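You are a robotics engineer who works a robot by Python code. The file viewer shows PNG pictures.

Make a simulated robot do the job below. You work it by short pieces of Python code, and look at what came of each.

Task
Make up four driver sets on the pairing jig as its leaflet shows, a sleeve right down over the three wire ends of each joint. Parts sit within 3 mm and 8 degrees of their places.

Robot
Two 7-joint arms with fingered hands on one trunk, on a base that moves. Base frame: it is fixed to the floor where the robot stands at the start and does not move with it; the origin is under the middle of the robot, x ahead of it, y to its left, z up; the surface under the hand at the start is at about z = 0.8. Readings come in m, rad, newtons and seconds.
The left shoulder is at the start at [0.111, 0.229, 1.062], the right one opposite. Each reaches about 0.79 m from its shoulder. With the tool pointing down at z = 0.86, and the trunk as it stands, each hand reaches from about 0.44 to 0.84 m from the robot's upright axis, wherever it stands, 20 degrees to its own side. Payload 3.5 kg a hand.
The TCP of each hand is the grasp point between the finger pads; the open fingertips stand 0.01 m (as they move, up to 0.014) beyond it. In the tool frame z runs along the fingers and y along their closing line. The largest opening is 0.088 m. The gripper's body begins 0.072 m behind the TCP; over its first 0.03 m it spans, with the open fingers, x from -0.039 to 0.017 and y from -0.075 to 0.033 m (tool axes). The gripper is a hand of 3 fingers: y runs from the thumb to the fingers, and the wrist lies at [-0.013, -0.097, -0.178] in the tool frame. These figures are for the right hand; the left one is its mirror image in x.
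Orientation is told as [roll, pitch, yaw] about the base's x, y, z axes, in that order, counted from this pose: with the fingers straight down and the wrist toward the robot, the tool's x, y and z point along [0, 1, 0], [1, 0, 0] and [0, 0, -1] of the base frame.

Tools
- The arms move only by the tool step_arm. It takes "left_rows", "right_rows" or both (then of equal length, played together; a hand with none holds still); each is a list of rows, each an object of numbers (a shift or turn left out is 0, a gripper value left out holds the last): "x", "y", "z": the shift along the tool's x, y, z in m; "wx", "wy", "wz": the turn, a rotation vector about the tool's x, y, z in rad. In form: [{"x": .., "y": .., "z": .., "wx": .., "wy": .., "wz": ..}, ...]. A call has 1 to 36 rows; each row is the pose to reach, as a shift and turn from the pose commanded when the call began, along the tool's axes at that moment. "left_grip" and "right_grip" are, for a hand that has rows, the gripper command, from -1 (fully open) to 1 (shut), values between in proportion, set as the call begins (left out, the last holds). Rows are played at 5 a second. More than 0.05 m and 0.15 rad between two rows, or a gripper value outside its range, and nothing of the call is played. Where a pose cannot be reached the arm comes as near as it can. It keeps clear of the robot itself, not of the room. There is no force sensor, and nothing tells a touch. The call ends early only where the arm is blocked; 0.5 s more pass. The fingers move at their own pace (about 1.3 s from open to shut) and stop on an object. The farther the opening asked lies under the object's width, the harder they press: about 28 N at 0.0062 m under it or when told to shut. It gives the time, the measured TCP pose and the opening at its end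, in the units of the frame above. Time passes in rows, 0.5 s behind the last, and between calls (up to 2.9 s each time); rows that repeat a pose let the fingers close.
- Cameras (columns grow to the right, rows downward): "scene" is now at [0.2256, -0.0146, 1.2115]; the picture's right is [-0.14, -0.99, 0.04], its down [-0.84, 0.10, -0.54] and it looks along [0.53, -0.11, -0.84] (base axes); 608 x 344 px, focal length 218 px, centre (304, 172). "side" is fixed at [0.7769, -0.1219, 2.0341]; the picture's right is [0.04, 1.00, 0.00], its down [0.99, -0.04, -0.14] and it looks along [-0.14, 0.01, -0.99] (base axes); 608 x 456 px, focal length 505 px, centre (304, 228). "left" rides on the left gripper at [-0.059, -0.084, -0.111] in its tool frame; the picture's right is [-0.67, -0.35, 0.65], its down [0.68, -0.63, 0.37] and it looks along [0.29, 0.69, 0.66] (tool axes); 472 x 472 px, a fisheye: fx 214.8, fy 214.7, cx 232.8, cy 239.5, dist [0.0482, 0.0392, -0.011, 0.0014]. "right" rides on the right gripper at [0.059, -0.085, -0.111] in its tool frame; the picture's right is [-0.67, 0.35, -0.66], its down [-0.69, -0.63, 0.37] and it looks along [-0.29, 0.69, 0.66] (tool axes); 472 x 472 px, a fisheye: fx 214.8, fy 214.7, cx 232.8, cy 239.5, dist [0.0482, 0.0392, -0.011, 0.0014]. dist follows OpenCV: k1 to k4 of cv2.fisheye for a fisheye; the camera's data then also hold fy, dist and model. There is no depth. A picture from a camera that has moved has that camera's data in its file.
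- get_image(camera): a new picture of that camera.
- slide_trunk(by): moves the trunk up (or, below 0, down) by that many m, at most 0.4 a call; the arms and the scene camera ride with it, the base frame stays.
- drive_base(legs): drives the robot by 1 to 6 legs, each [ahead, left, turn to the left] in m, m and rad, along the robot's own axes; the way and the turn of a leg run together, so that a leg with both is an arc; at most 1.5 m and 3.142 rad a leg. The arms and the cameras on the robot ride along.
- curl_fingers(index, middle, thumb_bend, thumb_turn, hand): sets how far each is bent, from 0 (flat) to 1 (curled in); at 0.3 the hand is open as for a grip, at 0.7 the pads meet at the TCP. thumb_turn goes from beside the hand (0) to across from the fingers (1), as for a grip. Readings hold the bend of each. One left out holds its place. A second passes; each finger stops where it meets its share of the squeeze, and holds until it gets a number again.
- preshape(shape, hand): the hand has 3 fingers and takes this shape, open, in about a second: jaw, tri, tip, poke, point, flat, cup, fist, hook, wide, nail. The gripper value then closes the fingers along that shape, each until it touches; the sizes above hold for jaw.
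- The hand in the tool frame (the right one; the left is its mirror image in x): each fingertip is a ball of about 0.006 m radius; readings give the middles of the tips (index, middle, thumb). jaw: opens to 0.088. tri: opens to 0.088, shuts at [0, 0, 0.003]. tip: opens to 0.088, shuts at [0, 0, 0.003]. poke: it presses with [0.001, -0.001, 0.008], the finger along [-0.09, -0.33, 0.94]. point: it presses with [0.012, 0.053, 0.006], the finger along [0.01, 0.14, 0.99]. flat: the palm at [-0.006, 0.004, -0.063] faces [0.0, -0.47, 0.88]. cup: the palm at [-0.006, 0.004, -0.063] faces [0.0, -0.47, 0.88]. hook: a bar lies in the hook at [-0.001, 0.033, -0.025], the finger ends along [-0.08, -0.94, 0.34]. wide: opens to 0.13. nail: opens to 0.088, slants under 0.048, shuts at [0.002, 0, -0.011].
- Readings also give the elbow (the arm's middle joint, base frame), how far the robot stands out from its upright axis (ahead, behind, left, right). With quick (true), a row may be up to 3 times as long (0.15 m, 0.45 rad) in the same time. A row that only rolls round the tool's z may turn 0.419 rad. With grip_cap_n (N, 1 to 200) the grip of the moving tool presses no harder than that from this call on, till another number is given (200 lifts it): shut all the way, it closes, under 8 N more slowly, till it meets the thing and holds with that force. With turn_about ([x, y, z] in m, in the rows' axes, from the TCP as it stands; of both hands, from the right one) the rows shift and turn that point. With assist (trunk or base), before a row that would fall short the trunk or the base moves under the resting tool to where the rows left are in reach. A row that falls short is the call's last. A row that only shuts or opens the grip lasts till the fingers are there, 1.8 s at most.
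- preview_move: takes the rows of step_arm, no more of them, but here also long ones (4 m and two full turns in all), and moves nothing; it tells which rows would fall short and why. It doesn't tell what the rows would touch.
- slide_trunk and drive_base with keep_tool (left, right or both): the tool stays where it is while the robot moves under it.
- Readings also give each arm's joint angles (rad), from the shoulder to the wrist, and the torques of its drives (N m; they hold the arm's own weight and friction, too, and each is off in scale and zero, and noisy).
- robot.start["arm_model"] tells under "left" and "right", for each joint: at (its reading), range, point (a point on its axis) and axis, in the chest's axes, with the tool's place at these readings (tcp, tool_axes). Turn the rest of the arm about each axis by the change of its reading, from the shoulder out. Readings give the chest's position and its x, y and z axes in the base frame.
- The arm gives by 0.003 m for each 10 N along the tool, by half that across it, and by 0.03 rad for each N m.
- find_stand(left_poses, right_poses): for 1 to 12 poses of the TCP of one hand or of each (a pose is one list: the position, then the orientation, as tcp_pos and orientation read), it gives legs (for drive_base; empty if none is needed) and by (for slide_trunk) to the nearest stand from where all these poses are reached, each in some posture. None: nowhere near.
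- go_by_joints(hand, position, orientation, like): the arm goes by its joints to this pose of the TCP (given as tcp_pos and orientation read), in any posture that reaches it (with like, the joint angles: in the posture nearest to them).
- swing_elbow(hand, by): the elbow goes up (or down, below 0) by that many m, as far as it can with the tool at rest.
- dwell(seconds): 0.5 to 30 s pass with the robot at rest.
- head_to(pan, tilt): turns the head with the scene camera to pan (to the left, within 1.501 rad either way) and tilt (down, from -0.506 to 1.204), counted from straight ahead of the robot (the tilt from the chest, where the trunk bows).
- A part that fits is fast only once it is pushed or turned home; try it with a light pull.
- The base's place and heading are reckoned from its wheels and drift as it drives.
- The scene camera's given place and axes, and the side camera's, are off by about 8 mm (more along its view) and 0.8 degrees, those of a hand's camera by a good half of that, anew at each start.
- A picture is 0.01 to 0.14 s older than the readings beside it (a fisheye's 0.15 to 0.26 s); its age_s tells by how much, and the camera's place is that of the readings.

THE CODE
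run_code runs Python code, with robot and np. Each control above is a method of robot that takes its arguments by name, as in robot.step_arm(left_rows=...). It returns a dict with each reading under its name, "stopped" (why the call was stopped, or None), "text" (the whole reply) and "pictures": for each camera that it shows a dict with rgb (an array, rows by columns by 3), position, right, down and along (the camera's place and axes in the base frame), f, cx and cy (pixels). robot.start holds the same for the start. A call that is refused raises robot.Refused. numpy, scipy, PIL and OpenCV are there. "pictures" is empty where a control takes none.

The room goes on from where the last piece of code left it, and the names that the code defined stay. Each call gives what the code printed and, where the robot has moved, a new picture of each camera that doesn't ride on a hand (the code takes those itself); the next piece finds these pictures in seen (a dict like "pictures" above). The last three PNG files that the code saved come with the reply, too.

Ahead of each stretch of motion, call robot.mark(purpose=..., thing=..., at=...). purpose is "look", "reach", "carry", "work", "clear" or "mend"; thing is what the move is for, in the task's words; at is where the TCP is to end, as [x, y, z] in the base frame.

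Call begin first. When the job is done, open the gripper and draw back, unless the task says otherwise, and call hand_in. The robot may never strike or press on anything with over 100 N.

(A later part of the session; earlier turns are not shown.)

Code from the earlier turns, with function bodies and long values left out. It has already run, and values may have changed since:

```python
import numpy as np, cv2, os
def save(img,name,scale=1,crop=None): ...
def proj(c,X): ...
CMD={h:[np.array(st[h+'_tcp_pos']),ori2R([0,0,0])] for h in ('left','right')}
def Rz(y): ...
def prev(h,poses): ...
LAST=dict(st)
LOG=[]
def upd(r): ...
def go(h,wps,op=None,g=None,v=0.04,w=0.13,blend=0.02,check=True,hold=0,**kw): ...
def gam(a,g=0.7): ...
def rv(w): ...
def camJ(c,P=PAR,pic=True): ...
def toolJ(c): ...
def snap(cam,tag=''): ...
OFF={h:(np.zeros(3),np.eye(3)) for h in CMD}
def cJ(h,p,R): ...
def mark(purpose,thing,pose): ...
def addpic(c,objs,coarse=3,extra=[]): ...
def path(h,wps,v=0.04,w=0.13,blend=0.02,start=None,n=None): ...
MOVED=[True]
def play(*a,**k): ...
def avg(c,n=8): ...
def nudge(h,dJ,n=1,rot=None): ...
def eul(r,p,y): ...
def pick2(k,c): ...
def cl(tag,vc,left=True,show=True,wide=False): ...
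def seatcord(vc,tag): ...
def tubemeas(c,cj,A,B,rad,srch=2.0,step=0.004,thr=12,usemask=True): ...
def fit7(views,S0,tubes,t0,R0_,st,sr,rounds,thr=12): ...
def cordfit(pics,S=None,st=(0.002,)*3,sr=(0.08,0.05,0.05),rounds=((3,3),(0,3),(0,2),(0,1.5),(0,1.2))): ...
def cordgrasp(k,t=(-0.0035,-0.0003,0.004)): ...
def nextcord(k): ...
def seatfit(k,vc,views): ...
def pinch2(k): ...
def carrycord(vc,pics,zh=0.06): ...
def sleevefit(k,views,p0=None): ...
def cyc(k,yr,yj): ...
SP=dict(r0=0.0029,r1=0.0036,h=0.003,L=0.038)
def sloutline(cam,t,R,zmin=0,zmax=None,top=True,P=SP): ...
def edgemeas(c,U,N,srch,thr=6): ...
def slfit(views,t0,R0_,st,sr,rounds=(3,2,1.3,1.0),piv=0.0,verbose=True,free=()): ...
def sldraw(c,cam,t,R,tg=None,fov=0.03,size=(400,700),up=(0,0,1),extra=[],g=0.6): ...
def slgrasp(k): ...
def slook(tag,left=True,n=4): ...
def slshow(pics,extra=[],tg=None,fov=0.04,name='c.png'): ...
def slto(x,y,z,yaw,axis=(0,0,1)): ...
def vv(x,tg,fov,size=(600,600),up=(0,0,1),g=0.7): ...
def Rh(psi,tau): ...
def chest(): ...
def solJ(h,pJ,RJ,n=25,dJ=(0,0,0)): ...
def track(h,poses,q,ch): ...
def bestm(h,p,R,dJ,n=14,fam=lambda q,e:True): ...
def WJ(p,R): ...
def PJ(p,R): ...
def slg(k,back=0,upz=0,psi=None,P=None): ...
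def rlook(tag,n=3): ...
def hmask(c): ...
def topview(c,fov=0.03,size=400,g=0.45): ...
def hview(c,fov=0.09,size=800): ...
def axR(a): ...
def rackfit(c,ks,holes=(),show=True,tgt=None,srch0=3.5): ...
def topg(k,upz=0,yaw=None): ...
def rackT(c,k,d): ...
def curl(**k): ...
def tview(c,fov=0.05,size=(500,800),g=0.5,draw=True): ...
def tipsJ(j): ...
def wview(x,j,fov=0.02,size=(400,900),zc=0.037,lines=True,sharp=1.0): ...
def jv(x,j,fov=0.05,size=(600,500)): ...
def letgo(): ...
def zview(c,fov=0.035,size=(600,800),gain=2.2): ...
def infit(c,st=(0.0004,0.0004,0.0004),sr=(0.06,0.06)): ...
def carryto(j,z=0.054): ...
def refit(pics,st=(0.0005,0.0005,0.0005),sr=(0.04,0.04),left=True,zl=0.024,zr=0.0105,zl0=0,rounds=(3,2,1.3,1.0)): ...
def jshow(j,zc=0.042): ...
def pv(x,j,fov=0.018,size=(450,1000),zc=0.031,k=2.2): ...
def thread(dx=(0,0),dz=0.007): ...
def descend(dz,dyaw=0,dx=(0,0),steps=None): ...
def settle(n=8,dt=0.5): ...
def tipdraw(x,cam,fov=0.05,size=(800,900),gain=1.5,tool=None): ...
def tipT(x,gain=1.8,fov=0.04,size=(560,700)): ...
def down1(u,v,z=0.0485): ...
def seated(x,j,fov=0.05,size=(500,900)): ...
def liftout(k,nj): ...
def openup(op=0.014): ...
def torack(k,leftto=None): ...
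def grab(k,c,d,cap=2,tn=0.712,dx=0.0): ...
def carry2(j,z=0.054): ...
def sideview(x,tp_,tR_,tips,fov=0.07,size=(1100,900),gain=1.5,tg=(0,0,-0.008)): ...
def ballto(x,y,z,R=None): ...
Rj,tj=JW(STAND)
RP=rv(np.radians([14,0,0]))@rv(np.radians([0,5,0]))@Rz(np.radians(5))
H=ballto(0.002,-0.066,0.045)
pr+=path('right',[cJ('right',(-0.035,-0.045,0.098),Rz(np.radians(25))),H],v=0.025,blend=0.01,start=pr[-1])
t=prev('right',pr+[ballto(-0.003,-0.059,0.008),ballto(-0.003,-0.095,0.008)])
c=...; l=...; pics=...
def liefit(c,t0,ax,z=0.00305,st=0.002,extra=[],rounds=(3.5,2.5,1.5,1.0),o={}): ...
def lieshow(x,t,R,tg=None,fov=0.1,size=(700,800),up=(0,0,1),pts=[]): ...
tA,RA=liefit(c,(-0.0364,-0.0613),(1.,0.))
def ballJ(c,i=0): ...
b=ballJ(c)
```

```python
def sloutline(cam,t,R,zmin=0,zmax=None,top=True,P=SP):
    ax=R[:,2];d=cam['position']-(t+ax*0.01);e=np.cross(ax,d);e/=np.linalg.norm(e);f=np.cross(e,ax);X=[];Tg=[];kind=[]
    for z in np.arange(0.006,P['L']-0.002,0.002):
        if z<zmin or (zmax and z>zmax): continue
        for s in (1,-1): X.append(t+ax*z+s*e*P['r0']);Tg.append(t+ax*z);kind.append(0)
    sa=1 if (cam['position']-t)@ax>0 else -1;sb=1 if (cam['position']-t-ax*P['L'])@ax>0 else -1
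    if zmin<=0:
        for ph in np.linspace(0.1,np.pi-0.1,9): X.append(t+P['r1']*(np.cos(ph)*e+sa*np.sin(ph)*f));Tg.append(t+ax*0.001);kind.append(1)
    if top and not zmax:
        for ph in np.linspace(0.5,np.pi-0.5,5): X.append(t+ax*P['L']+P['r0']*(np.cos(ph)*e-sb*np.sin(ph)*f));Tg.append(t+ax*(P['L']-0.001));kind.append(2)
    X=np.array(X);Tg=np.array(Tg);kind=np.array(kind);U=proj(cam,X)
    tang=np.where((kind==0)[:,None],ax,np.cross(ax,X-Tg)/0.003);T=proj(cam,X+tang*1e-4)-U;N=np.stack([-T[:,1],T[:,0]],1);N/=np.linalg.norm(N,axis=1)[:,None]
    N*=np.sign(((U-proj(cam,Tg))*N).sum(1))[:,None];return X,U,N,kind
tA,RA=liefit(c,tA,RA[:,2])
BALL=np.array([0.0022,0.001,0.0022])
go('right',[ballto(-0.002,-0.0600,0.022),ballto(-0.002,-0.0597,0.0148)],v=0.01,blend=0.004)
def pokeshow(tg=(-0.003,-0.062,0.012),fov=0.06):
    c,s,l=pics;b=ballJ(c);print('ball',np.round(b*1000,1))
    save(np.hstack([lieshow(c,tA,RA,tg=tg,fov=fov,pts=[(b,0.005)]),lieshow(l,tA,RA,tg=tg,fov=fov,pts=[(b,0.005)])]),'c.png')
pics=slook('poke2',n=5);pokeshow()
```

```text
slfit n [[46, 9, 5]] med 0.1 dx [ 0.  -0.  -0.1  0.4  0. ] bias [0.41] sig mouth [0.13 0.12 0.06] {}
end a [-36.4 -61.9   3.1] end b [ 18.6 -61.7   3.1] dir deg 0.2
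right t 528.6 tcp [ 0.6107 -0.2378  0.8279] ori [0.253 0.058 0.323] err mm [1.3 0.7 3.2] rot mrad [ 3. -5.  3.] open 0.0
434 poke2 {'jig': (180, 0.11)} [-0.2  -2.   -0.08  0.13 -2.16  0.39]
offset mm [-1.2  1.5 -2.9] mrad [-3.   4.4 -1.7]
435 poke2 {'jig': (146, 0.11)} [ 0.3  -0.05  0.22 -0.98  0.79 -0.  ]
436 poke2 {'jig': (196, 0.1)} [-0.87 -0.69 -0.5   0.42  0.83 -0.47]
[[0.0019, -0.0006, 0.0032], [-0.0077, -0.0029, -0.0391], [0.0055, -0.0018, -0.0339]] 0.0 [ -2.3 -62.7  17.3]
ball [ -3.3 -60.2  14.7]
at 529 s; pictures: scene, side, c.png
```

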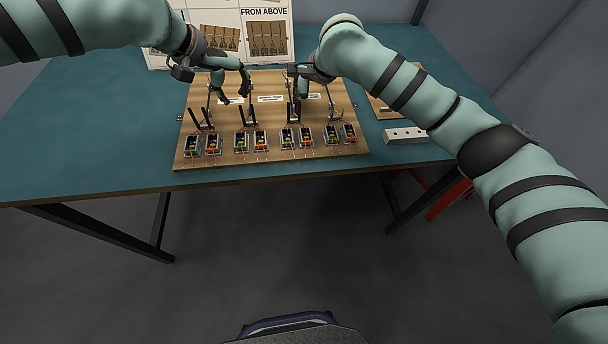

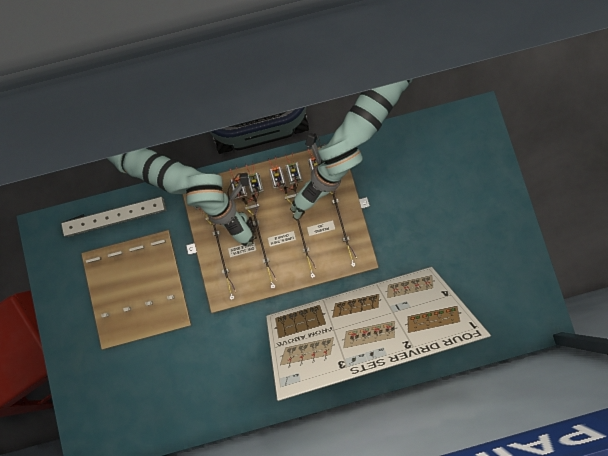

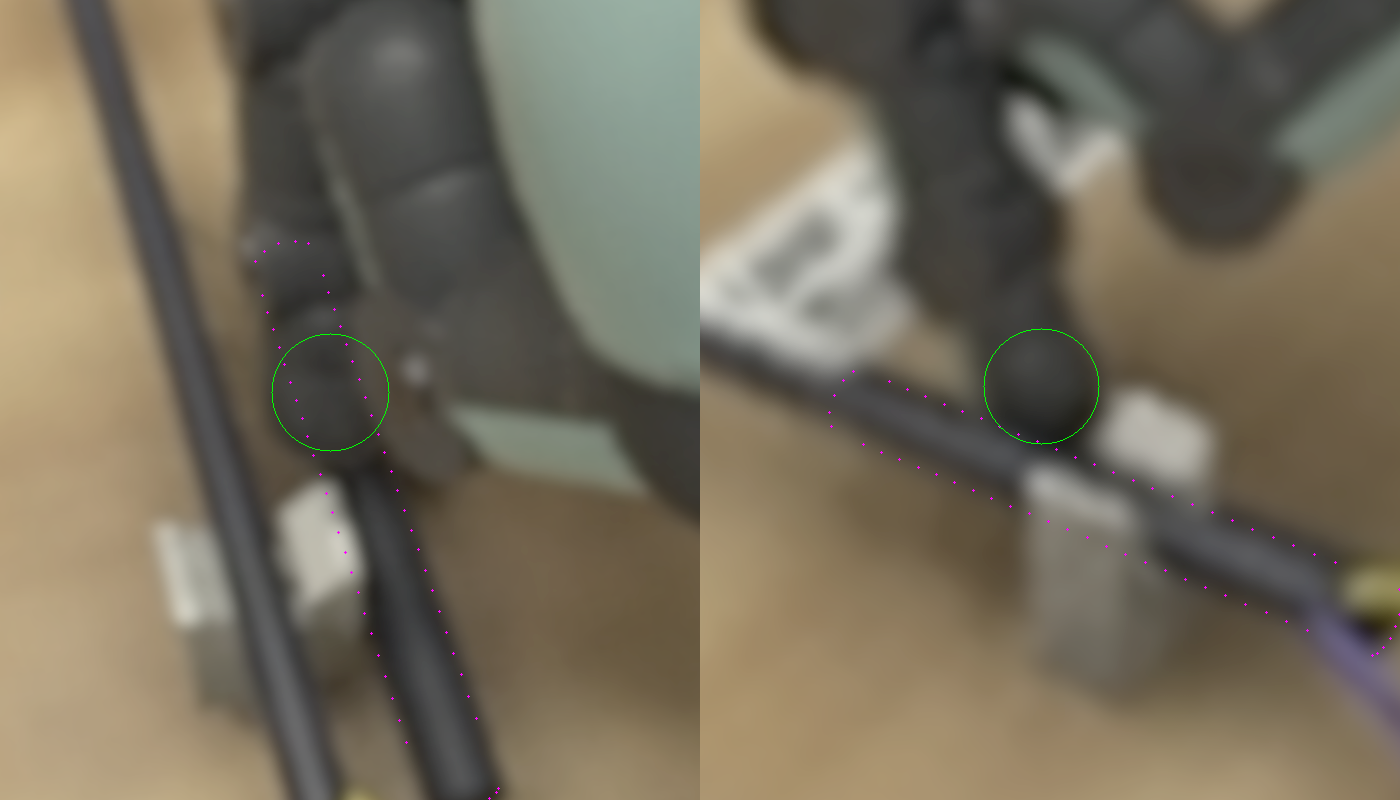

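```python
BALL=np.array([0.0019,-0.0003,0.0027])
mark('mend','fallen sleeve, rolled away from cord 3',ballto(-0.003,-0.095,0.008))
ps=[ballto(-0.003,v,z) for v,z in [(-0.0585,0.0138),(-0.0578,0.012),(-0.0578,0.0104),(-0.0585,0.0095),(-0.0597,0.0088),(-0.0612,0.0083),(-0.063,0.008),(-0.0645,0.008)]]
play({'right':ps})
pics=slook('poke3',n=5);pokeshow()
```

```text
right t 531.5 tcp [ 0.6122 -0.2422  0.825 ] ori [0.258 0.068 0.322] err mm [1.9 0.5 7.5] rot mrad [ 8.  2. -0.] open 0.0
437 poke3 {'jig': (184, 0.12)} [-0.74 -0.71  1.03  2.42 -1.78  0.55]
offset mm [-1.6  1.9 -6.1] mrad [-7.7 -0.   0.5]
438 poke3 {'jig': (149, 0.1)} [ 0.3  -0.02  0.27 -0.94  1.04 -0.02]
439 poke3 {'jig': (201, 0.08)} [-0.72 -0.7  -0.48  0.27  1.3  -0.49]
[[0.0039, -0.0087, -0.0026], [-0.0077, -0.0029, -0.0391], [0.0055, -0.0018, -0.0339]] 0.0 [ -1.9 -67.4  13.4]
ball [-10.7 -65.2  17.5]
at 532 s; pictures: scene, side, c.png
```

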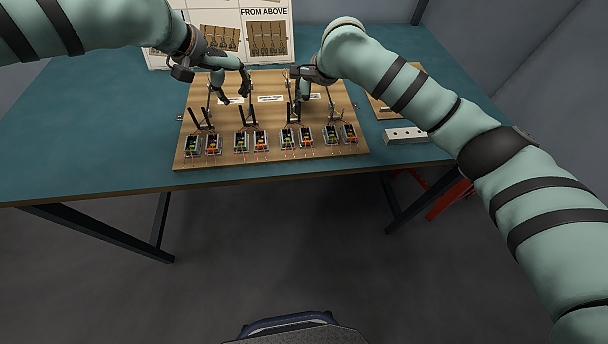

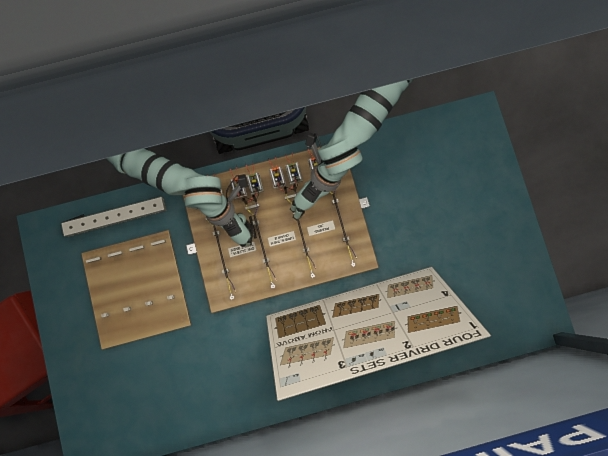

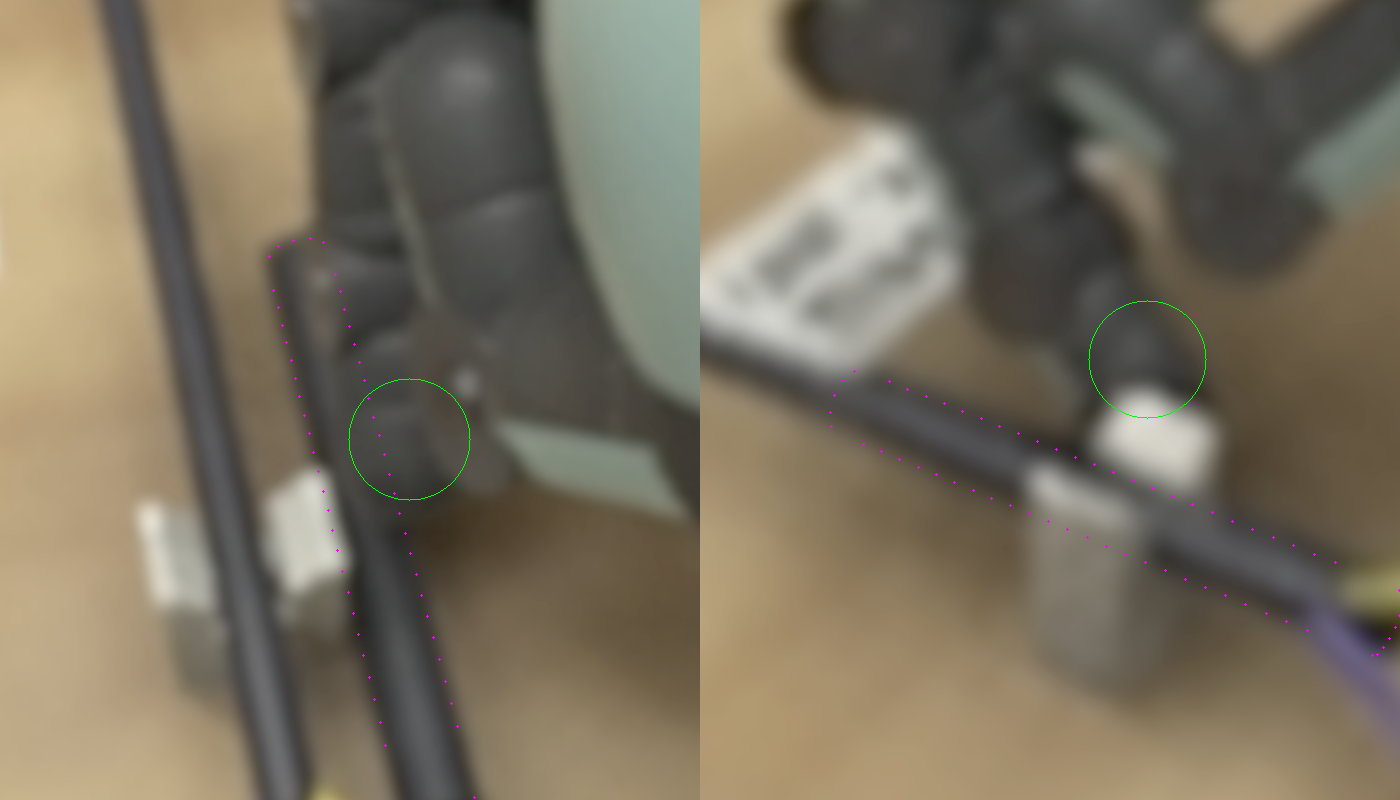

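```python
for x in LOG[-5:]: print(x['t'],x.get('right_joint torques'),x.get('right_fingertips')[0],x.get('right_bend'),x.get('right_tcp_pos'))
c,s,l=pics
for x in (c,l): x['avg']=np.mean([robot.get_image(camera=x['cam'])['pictures'][x['cam']]['rgb'].astype(np.float32) for i in range(10)],0)
sd=snap('side','poke3');addpic(sd,['jig'],2);sd['avg']=avg(sd,6)
def sharp(v,gain=1.6,sg=16):
    im=v['rgb'].astype(np.float32);im=im+1.0*(im-cv2.GaussianBlur(im,(0,0),sg));return np.ascontiguousarray(gam(np.clip(im*gain,0,255).astype(np.uint8),0.7))
tg=(-0.008,-0.062,0.014)
VV=[vv(c,tg,0.045,size=(750,750)),vv(l,tg,0.045,size=(750,750))]
save(np.hstack([sharp(v) for v in VV]),'c.png')
save(np.hstack([np.clip(c['avg'],0,255).astype(np.uint8),np.clip(l['avg'],0,255).astype(np.uint8)]),'b.png')
```

```text
527.4 [20.08, 5.97, 6.55, 1.75, -0.07, 0.16, 0.02] [0.0019, 0.0002, 0.0021] [0.71, 0.93, 1.0, 1.0] [0.6154, -0.2441, 0.8564]
528.6 [16.05, 5.45, 4.44, 1.15, -0.01, -0.09, -0.11] [0.0019, -0.0002, 0.0029] [0.71, 0.93, 1.0, 1.0] [0.6107, -0.2378, 0.8279]
529.1 [16.2, 5.2, 4.81, 1.59, 0.03, -0.11, 0.0] [0.0019, -0.0006, 0.0032] [0.72, 0.93, 1.0, 1.0] [0.6111, -0.2383, 0.8266]
531.5 [10.1, 5.36, 0.92, 0.42, 0.31, -1.03, -0.3] [0.0035, -0.0041, 0.0003] [0.74, 0.93, 1.0, 1.0] [0.6122, -0.2422, 0.825]
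532.0 [14.78, 3.85, 3.46, 1.79, 0.12, -0.15, -0.1] [0.0039, -0.0087, -0.0026] [0.75, 0.93, 1.0, 1.0] [0.613, -0.2432, 0.8221]
440 poke3 {'jig': (175, 0.07)} [ 0.1   0.04  0.44 -0.16 -0.17 -0.13]
frame diff 0.8002895
at 532 s; pictures: c.png, b.png
```

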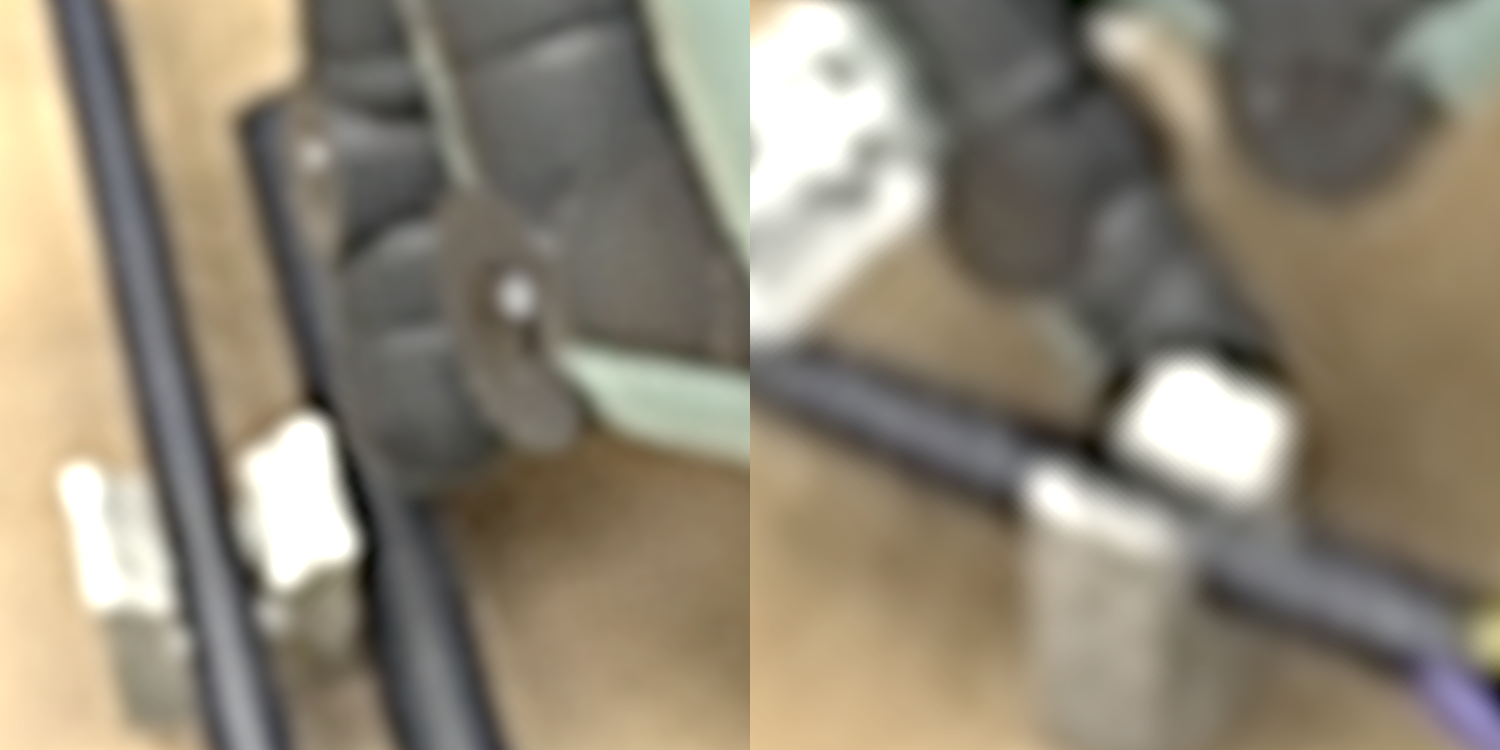

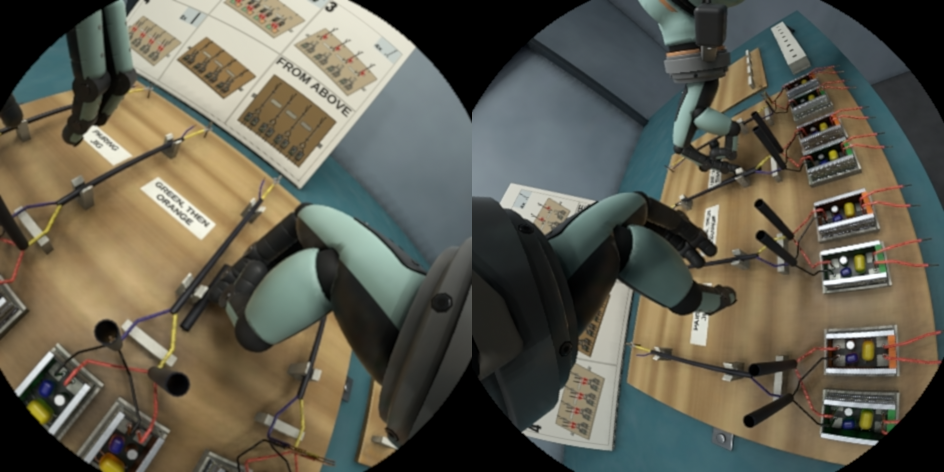

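```python
import inspect
pics=slook('p9');pokeshow()
for k in ['right_tcp_pos','right_orientation','right_fingertips','right_bend','right_joints','right_torques']:
    print(k,LAST.get(k))
print(LAST.keys())
save(np.hstack([vv(pics[1],(-0.003,-0.07,0.012),0.16,(700,600))['im'],vv(pics[2],(-0.003,-0.07,0.012),0.16,(700,600))['im']]),'d.png')
```

```text
441 p9 {'jig': (189, 0.14)} [-0.44 -1.82 -0.9   0.41 -0.49  0.58]
offset mm [-1.6  1.8 -4.4] mrad [-6.3 -1.6  0.4]
442 p9 {'jig': (147, 0.11)} [ 0.4  -0.03  0.18 -0.99  1.03 -0.11]
443 p9 {'jig': (196, 0.09)} [-0.17 -0.7  -0.53  0.29  0.22 -0.13]
[[0.0039, -0.0087, -0.0026], [-0.0077, -0.0029, -0.0391], [0.0055, -0.0018, -0.0339]] 0.0 [ -2.  -67.3  11.7]
ball [-10.7 -65.1  15.8]
right_tcp_pos [0.613, -0.2432, 0.8221]
right_orientation [0.257, 0.07, 0.32]
right_fingertips [[0.0039, -0.0087, -0.0026], [-0.0077, -0.0029, -0.0391], [0.0055, -0.0018, -0.0339]]
right_bend [0.75, 0.93, 1.0, 1.0]
right_joints None
right_torques None
dict_keys(['stopped', 'text', 't', 'left_tcp_pos', 'left_orientation', 'left_opening', 'left_shape', 'left_bend', 'left_fingertips', 'left_joint angles', 'left_joint torques', 'left_elbow', 'right_tcp_pos', 'right_orientation', 'right_opening', 'right_shape', 'right_bend', 'right_fingertips', 'right_joint angles', 'right_joint torques', 'right_elbow', 'trunk travel left (down, up)', 'robot x, y, heading', 'stands out', 'chest position', 'chest axes', 'head pan, tilt', 'pictures', 'arm_model', "left joints allow a turn about the tool's z of", "right joints allow a turn about the tool's z of"])
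at 532 s; pictures: c.png, d.png
```

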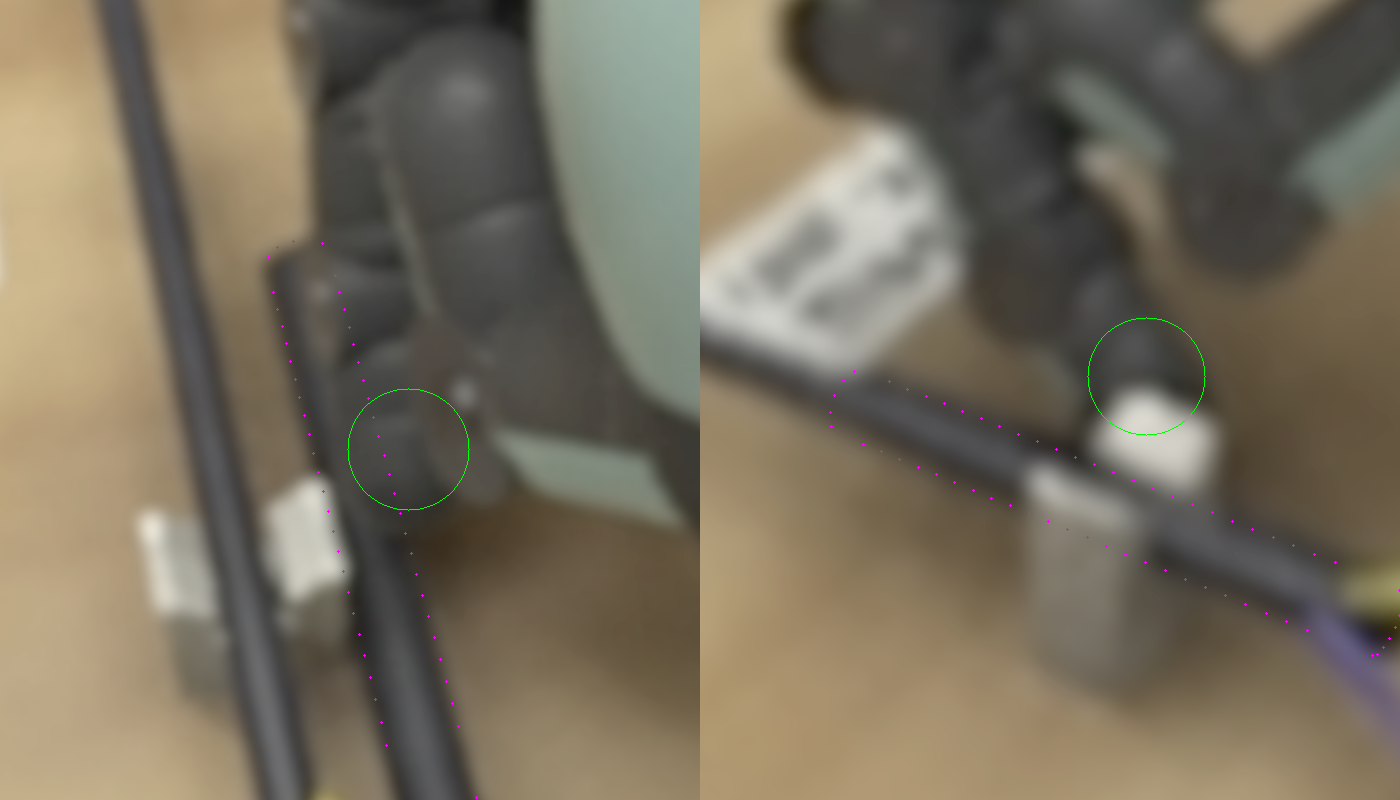

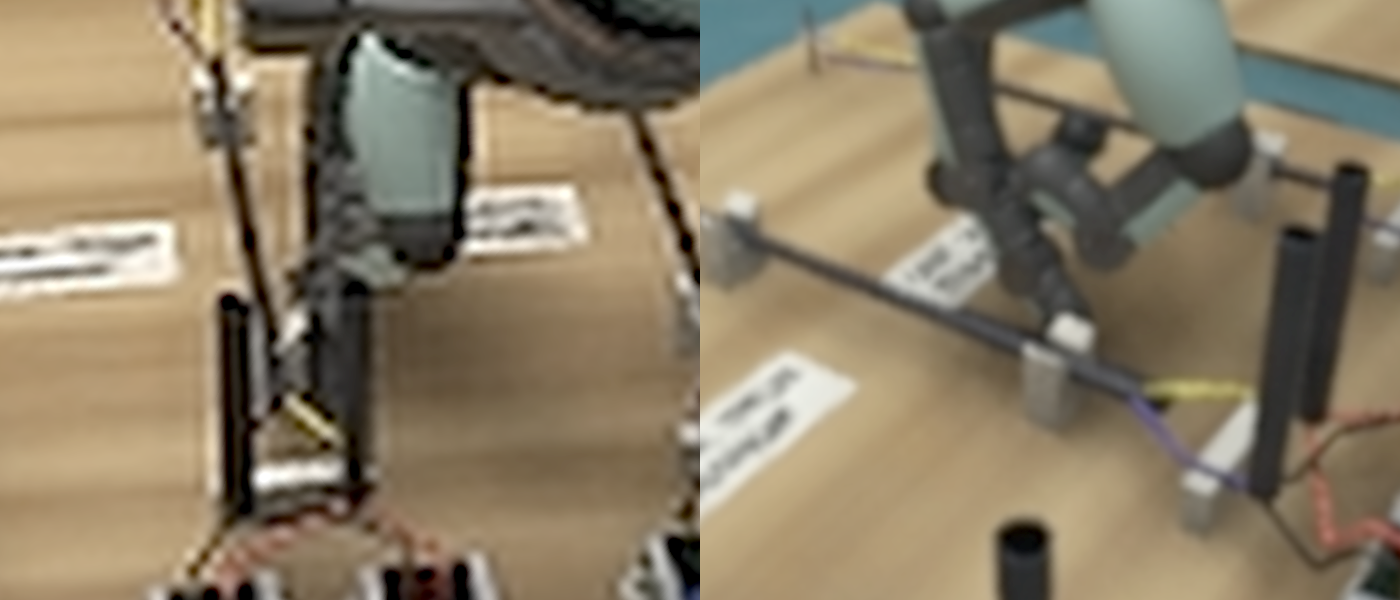

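```python
print(np.round(RP,3),BALL,np.round(OFF['right'][0]*1000,1))
OFF['right']=(np.array([-1,1.4,-2.5])/1000,OFF['right'][1])
RP14=RP.copy()
RP=rv([np.radians(27),0,0])@Rz(np.radians(0))
print(np.round(RP,3), np.round(RP@np.array([-0.09,-0.33,0.94]),2))
w1=nudge('right',[0,0,0.008]);E=ballto(-0.001,-0.0625,0.0225)
ps=path('right',[w1,E],0.008,0.1,0.002);print(len(ps),prev('right',ps))
print(np.round((E[0]-CMD['right'][0])*1000,1))
```

```text
[[-0.087  0.992 -0.087]
 [ 0.965  0.106  0.241]
 [ 0.248 -0.063 -0.967]] [ 0.0019 -0.0003  0.0027] [-1.6  1.8 -4.4]
[[ 0.     1.     0.   ]
 [ 0.891  0.     0.454]
 [ 0.454  0.    -0.891]] [-0.33  0.35 -0.88]
5 every row is in reach
right fingertips at the last pose, as now bent (base frame): [[0.603, -0.24, 0.837], [0.615, -0.266, 0.865], [0.613, -0.252, 0.866]]
[ 1.4  1.7 14.3]
at 532 s; pictures: scene, side
```

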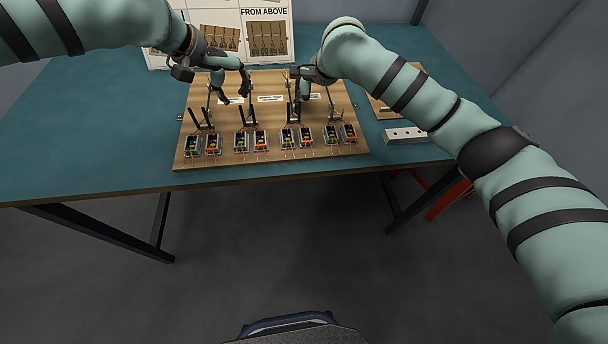

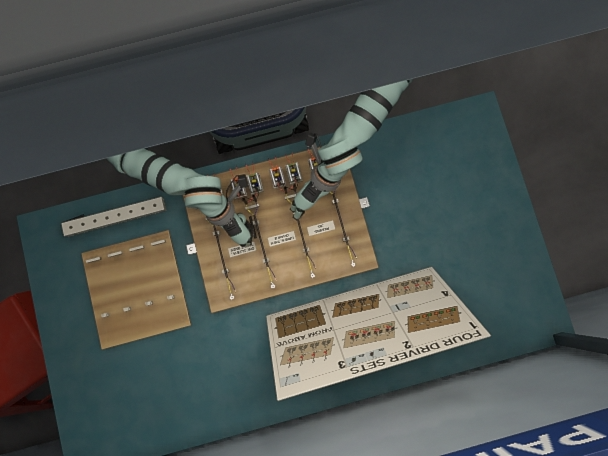

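```python
E=ballto(0.0,-0.0625,0.0225)
mark('mend','fallen sleeve on the jig',E)
r=play({'right':path('right',[w1,E],0.008,0.1,0.002)},{})
print(LAST['t'],LAST['right_fingertips'],LAST['right_bend'],LAST['right_joint torques'])
pics=slook('p10');pokeshow(tg=(-0.003,-0.062,0.018),fov=0.06)
```

```text
right t 533.6 tcp [ 0.6131 -0.2408  0.833 ] ori [ 0.468 -0.001  0.223] err mm [ 0.4 -0.1  1.2] rot mrad [ 3. -0.  5.] open 0.0
533.6 [[0.0021, 0.0005, 0.0033], [-0.0077, -0.0029, -0.0391], [0.0055, -0.0018, -0.0339]] [0.71, 0.93, 1.0, 1.0] [19.28, 6.75, 6.75, 2.49, -0.04, 0.2, -0.02]
444 p10 {'jig': (179, 0.12)} [-0.17 -1.95 -0.27 -0.21 -0.86 -1.34]
offset mm [-0.7  1.9 -1.8] mrad [-4.2  1.4 -2. ]
445 p10 {'jig': (148, 0.1)} [ 0.38 -0.06  0.29 -0.89  1.13 -0.16]
446 p10 {'jig': (207, 0.09)} [-0.81 -0.65  0.01 -0.02  0.56 -0.55]
[[0.0021, 0.0005, 0.0033], [-0.0077, -0.0029, -0.0391], [0.0055, -0.0018, -0.0339]] 0.0 [ -0.1 -65.9  23.3]
ball [  0.4 -62.5  21.3]
at 534 s; pictures: scene, side, c.png
```

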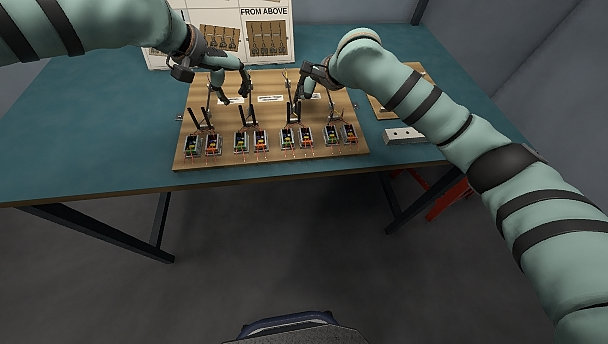

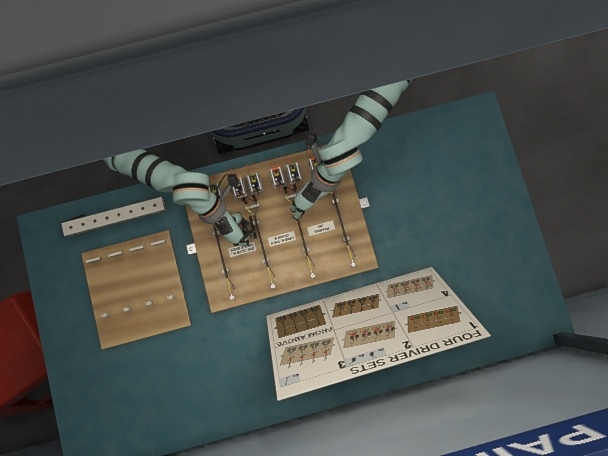

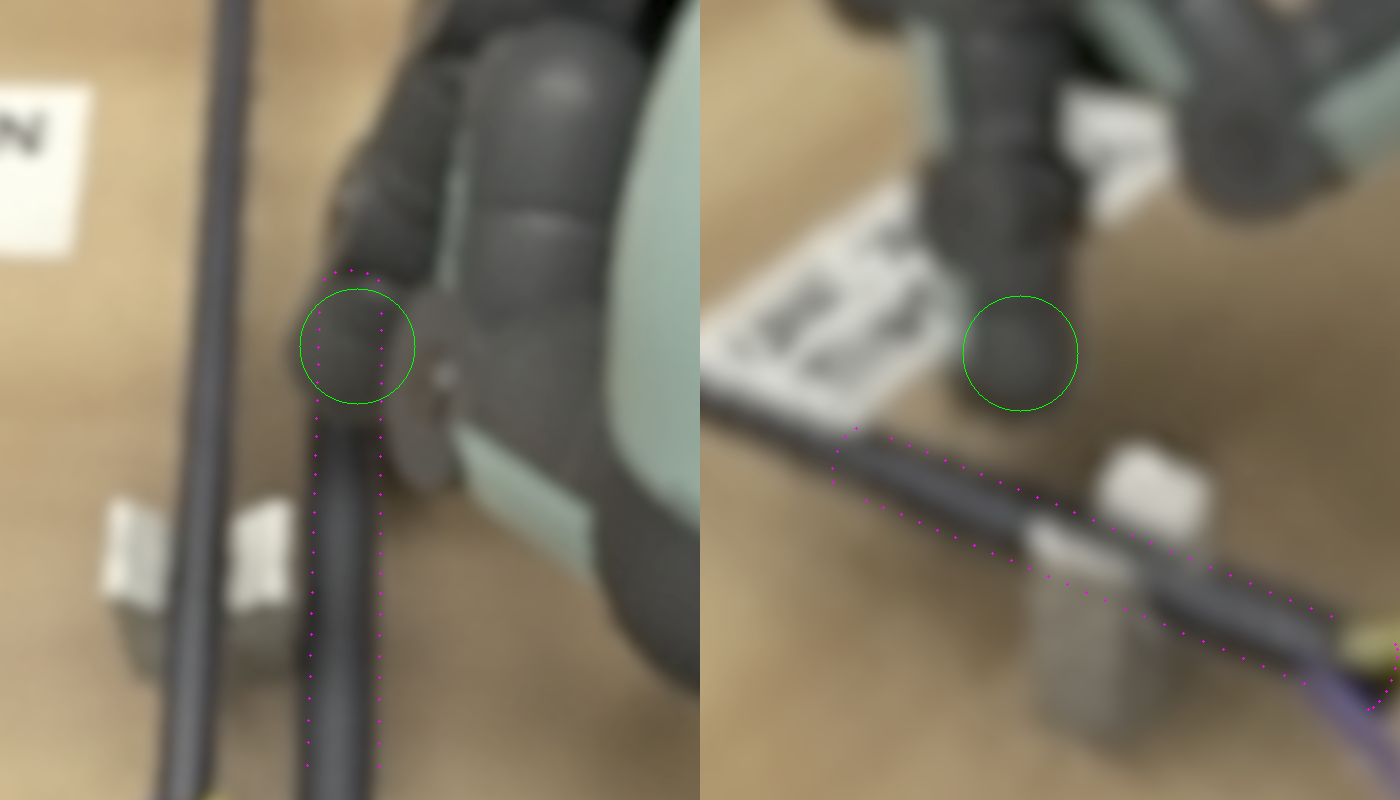

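```python
c,s,l=pics
b=ballJ(c)
ims=[]
for x in (c,l):
    v=vv(x,b+np.array([0,0,-0.004]),0.04,(700,800),g=0.5)
    im=sharp(v)
    im=np.ascontiguousarray(im)
    cv2.circle(im,tuple(np.round(proj(v,b)).astype(int)),int(0.006*v['f']/np.linalg.norm(b-v['position'])),(0,255,0),1)
    ims.append(im)
save(np.hstack(ims),'c.png')
print(np.round(camJ(c)['position']*1000),np.round(camJ(l)['position']*1000))
```

```text
[-77. -63. 145.] [-124.  118.  173.]
at 534 s; pictures: c.png
```

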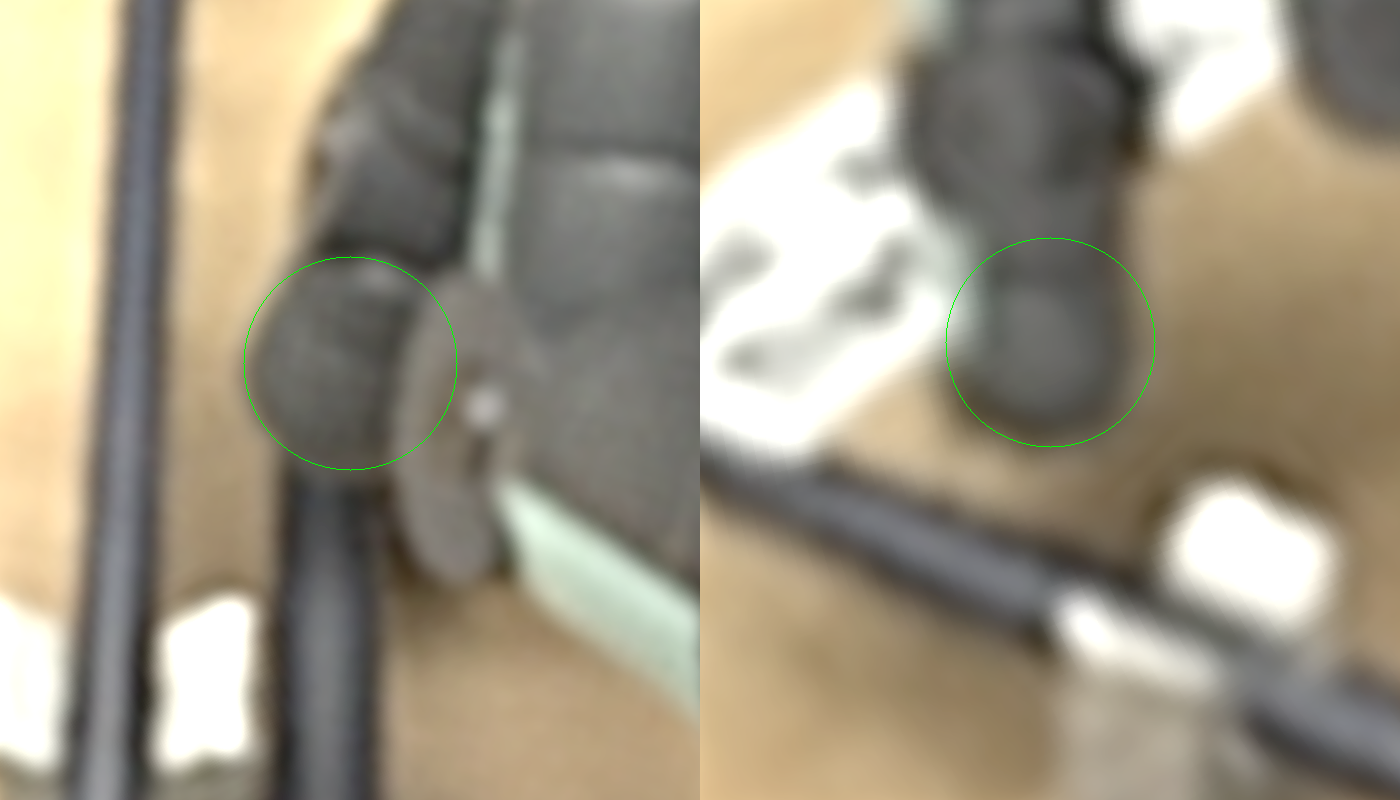

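```python
BALL=np.array(LAST['right_fingertips'][0])
W=[ballto(0.0,-0.0583,0.0150),ballto(0.0,-0.0565,0.0118),ballto(0.0,-0.0549,0.0096)]
mark('mend','fallen sleeve on the jig',W[-1])
ps=path('right',W[:1],0.005,0.1,0.001)+W[1:]
print(len(ps))
r=play({'right':ps},{})
print(LAST['t'],LAST['right_fingertips'],LAST['right_bend'],LAST['right_joint torques'])
OF0=OFF['right']
pics=slook('p11');pokeshow(tg=(-0.003,-0.058,0.010),fov=0.06)
```

```text
5
right t 535.6 tcp [ 0.6124 -0.2346  0.8225] ori [ 0.468 -0.001  0.222] err mm [ 1.7 -1.3  2.4] rot mrad [ 1. -3.  7.] open 0.0
535.6 [[0.0021, 0.0005, 0.0033], [-0.0077, -0.0029, -0.0391], [0.0055, -0.0018, -0.0339]] [0.71, 0.93, 1.0, 1.0] [19.29, 4.52, 5.95, 2.63, 0.06, 0.46, 0.02]
447 p11 {'jig': (173, 0.12)} [-0.24 -1.52 -0.63 -0.8  -0.55 -1.69]
offset mm [-1.2  2.1 -2.2] mrad [-2.   3.5 -4.8]
448 p11 {'jig': (147, 0.1)} [ 0.35 -0.04  0.23 -0.94  0.83 -0.09]
449 p11 {'jig': (198, 0.09)} [-0.54 -0.92  0.33 -0.27  0.03 -0.87]
[[0.0024, -0.0004, 0.0028], [-0.0077, -0.0029, -0.0391], [0.0055, -0.0018, -0.0339]] 0.0 [ -0.1 -58.5  12.1]
ball [ -0.5 -55.1  10.6]
at 536 s; pictures: scene, side, c.png
```

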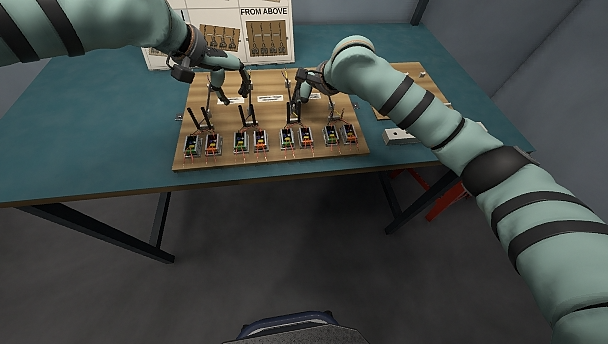

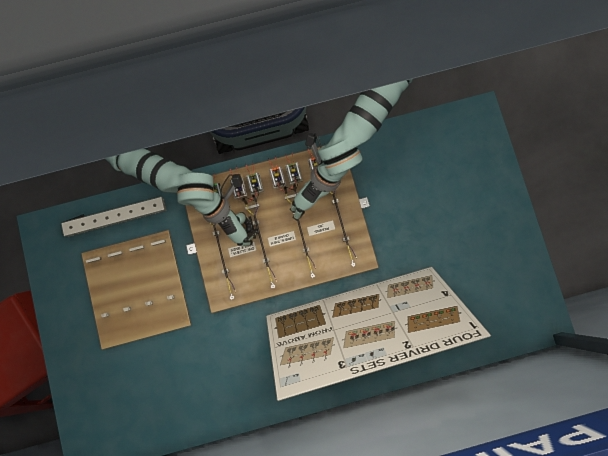

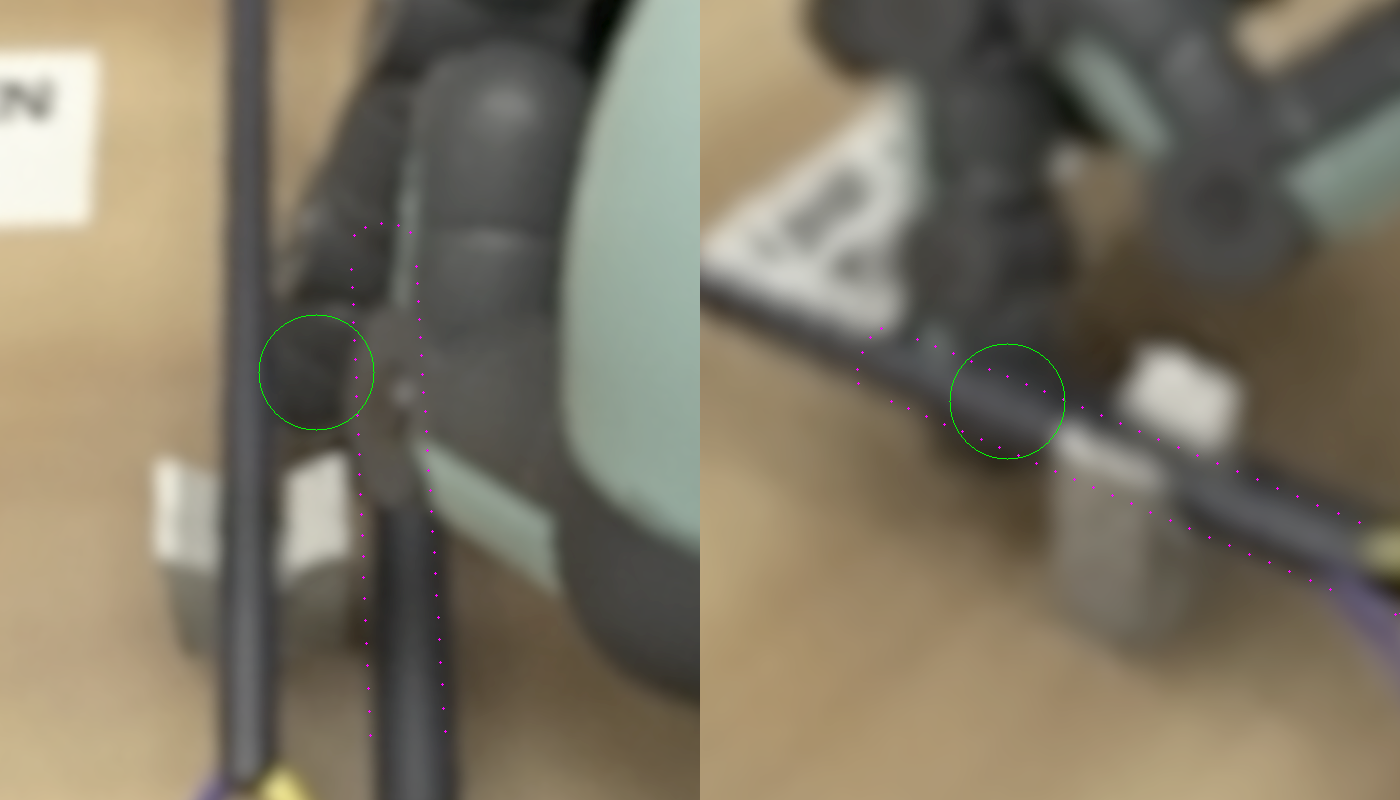

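```python
OFF['right']=(np.array([-0.9,2.0,-1.8])/1000,OF0[1])
R20=rv([np.radians(21),0,0])@Rz(0)
W=[ballto(-0.001,-0.061,0.0096),ballto(-0.007,-0.070,0.0094,R20)]
mark('mend','fallen sleeve on the jig',W[-1])
ps=path('right',W,0.003,0.1,0.002)
print(len(ps))
r=play({'right':ps},{})
print(LAST['t'],LAST['right_fingertips'],LAST['right_bend'],LAST['right_joint torques'])
pics=slook('p12');pokeshow(tg=(-0.009,-0.068,0.006),fov=0.08)
```

```text
7
right t 537.9 tcp [ 0.6089 -0.2499  0.8223] ori [0.362 0.002 0.219] err mm [ 2.1 -0.6  2.1] rot mrad [-1. -0.  4.] open 0.0
537.9 [[0.0022, 0.0009, 0.003], [-0.0077, -0.0029, -0.0391], [0.0055, -0.0018, -0.0339]] [0.71, 0.93, 1.0, 1.0] [18.52, 5.64, 6.27, 1.92, -0.08, 0.14, 0.08]
450 p12 {'jig': (187, 0.15)} [-0.56 -1.66 -0.39 -0.72  0.33  0.05]
offset mm [-1.4  1.2 -1.6] mrad [ 0.4  2.3 -2.4]
451 p12 {'jig': (151, 0.1)} [ 0.37 -0.03  0.22 -0.85  0.84 -0.01]
452 p12 {'jig': (201, 0.09)} [-0.53 -0.76  0.17 -0.7  -0.21 -0.78]
[[0.0022, 0.0009, 0.003], [-0.0077, -0.0029, -0.0391], [0.0055, -0.0018, -0.0339]] 0.0 [ -6.8 -72.5  11.5]
ball [ -5.9 -69.4   9.5]
at 538 s; pictures: scene, side, c.png
```

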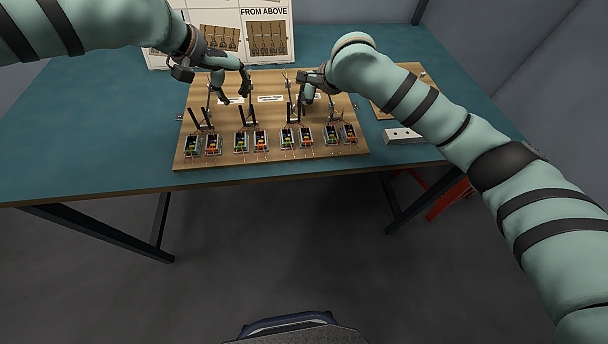

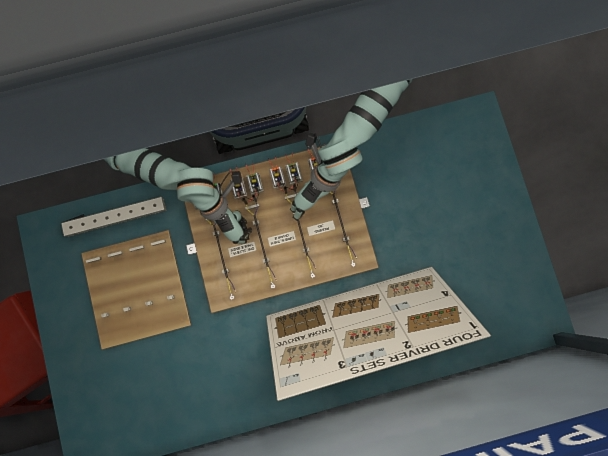

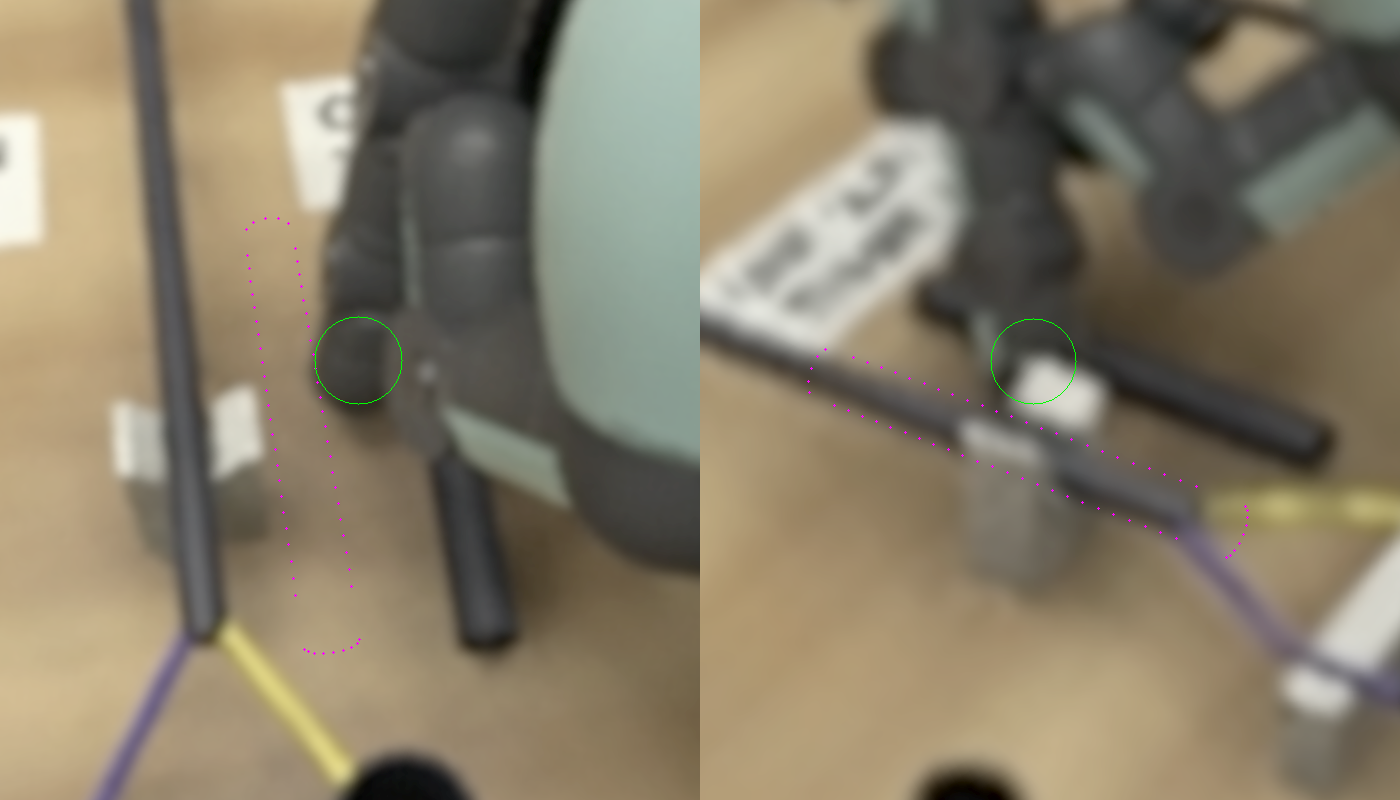

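```python
R10=rv([np.radians(12),0,0])@Rz(np.radians(6))
W=[ballto(-0.009,-0.0865,0.0094,R10)]
mark('mend','fallen sleeve on the jig',W[-1])
ps=path('right',W,0.003,0.1,0.002)
print(len(ps))
r=play({'right':ps},{})
print(LAST['t'],LAST['right_fingertips'],LAST['right_bend'],LAST['right_joint torques'])
pics=slook('p13');pokeshow(tg=(-0.009,-0.088,0.006),fov=0.1)
```

```text
7
right t 540.0 tcp [ 0.6097 -0.2668  0.8235] ori [ 0.211 -0.019  0.315] err mm [ 1.6 -0.6  2.7] rot mrad [ 1.  1. -2.] open 0.0
540.0 [[0.0022, 0.0009, 0.003], [-0.0077, -0.0029, -0.0391], [0.0055, -0.0018, -0.0339]] [0.71, 0.93, 1.0, 1.0] [19.06, 5.7, 6.56, 1.58, -0.12, 0.11, 0.08]
453 p13 {'jig': (197, 0.15)} [-0.49 -1.07 -0.53 -0.15 -1.63 -1.19]
offset mm [-1.3  1.9 -2.1] mrad [-0.5  1.5  2.9]
454 p13 {'jig': (151, 0.1)} [ 0.3  -0.06  0.26 -0.95  0.93 -0.1 ]
455 p13 {'jig': (205, 0.1)} [-0.56 -0.94  0.28 -0.57 -0.04 -0.59]
[[0.0022, 0.0009, 0.003], [-0.0077, -0.0029, -0.0391], [0.0055, -0.0018, -0.0339]] 0.0 [ -9.5 -90.   12.7]
ball [ -8.9 -87.1  10.2]
at 541 s; pictures: scene, side, c.png
```

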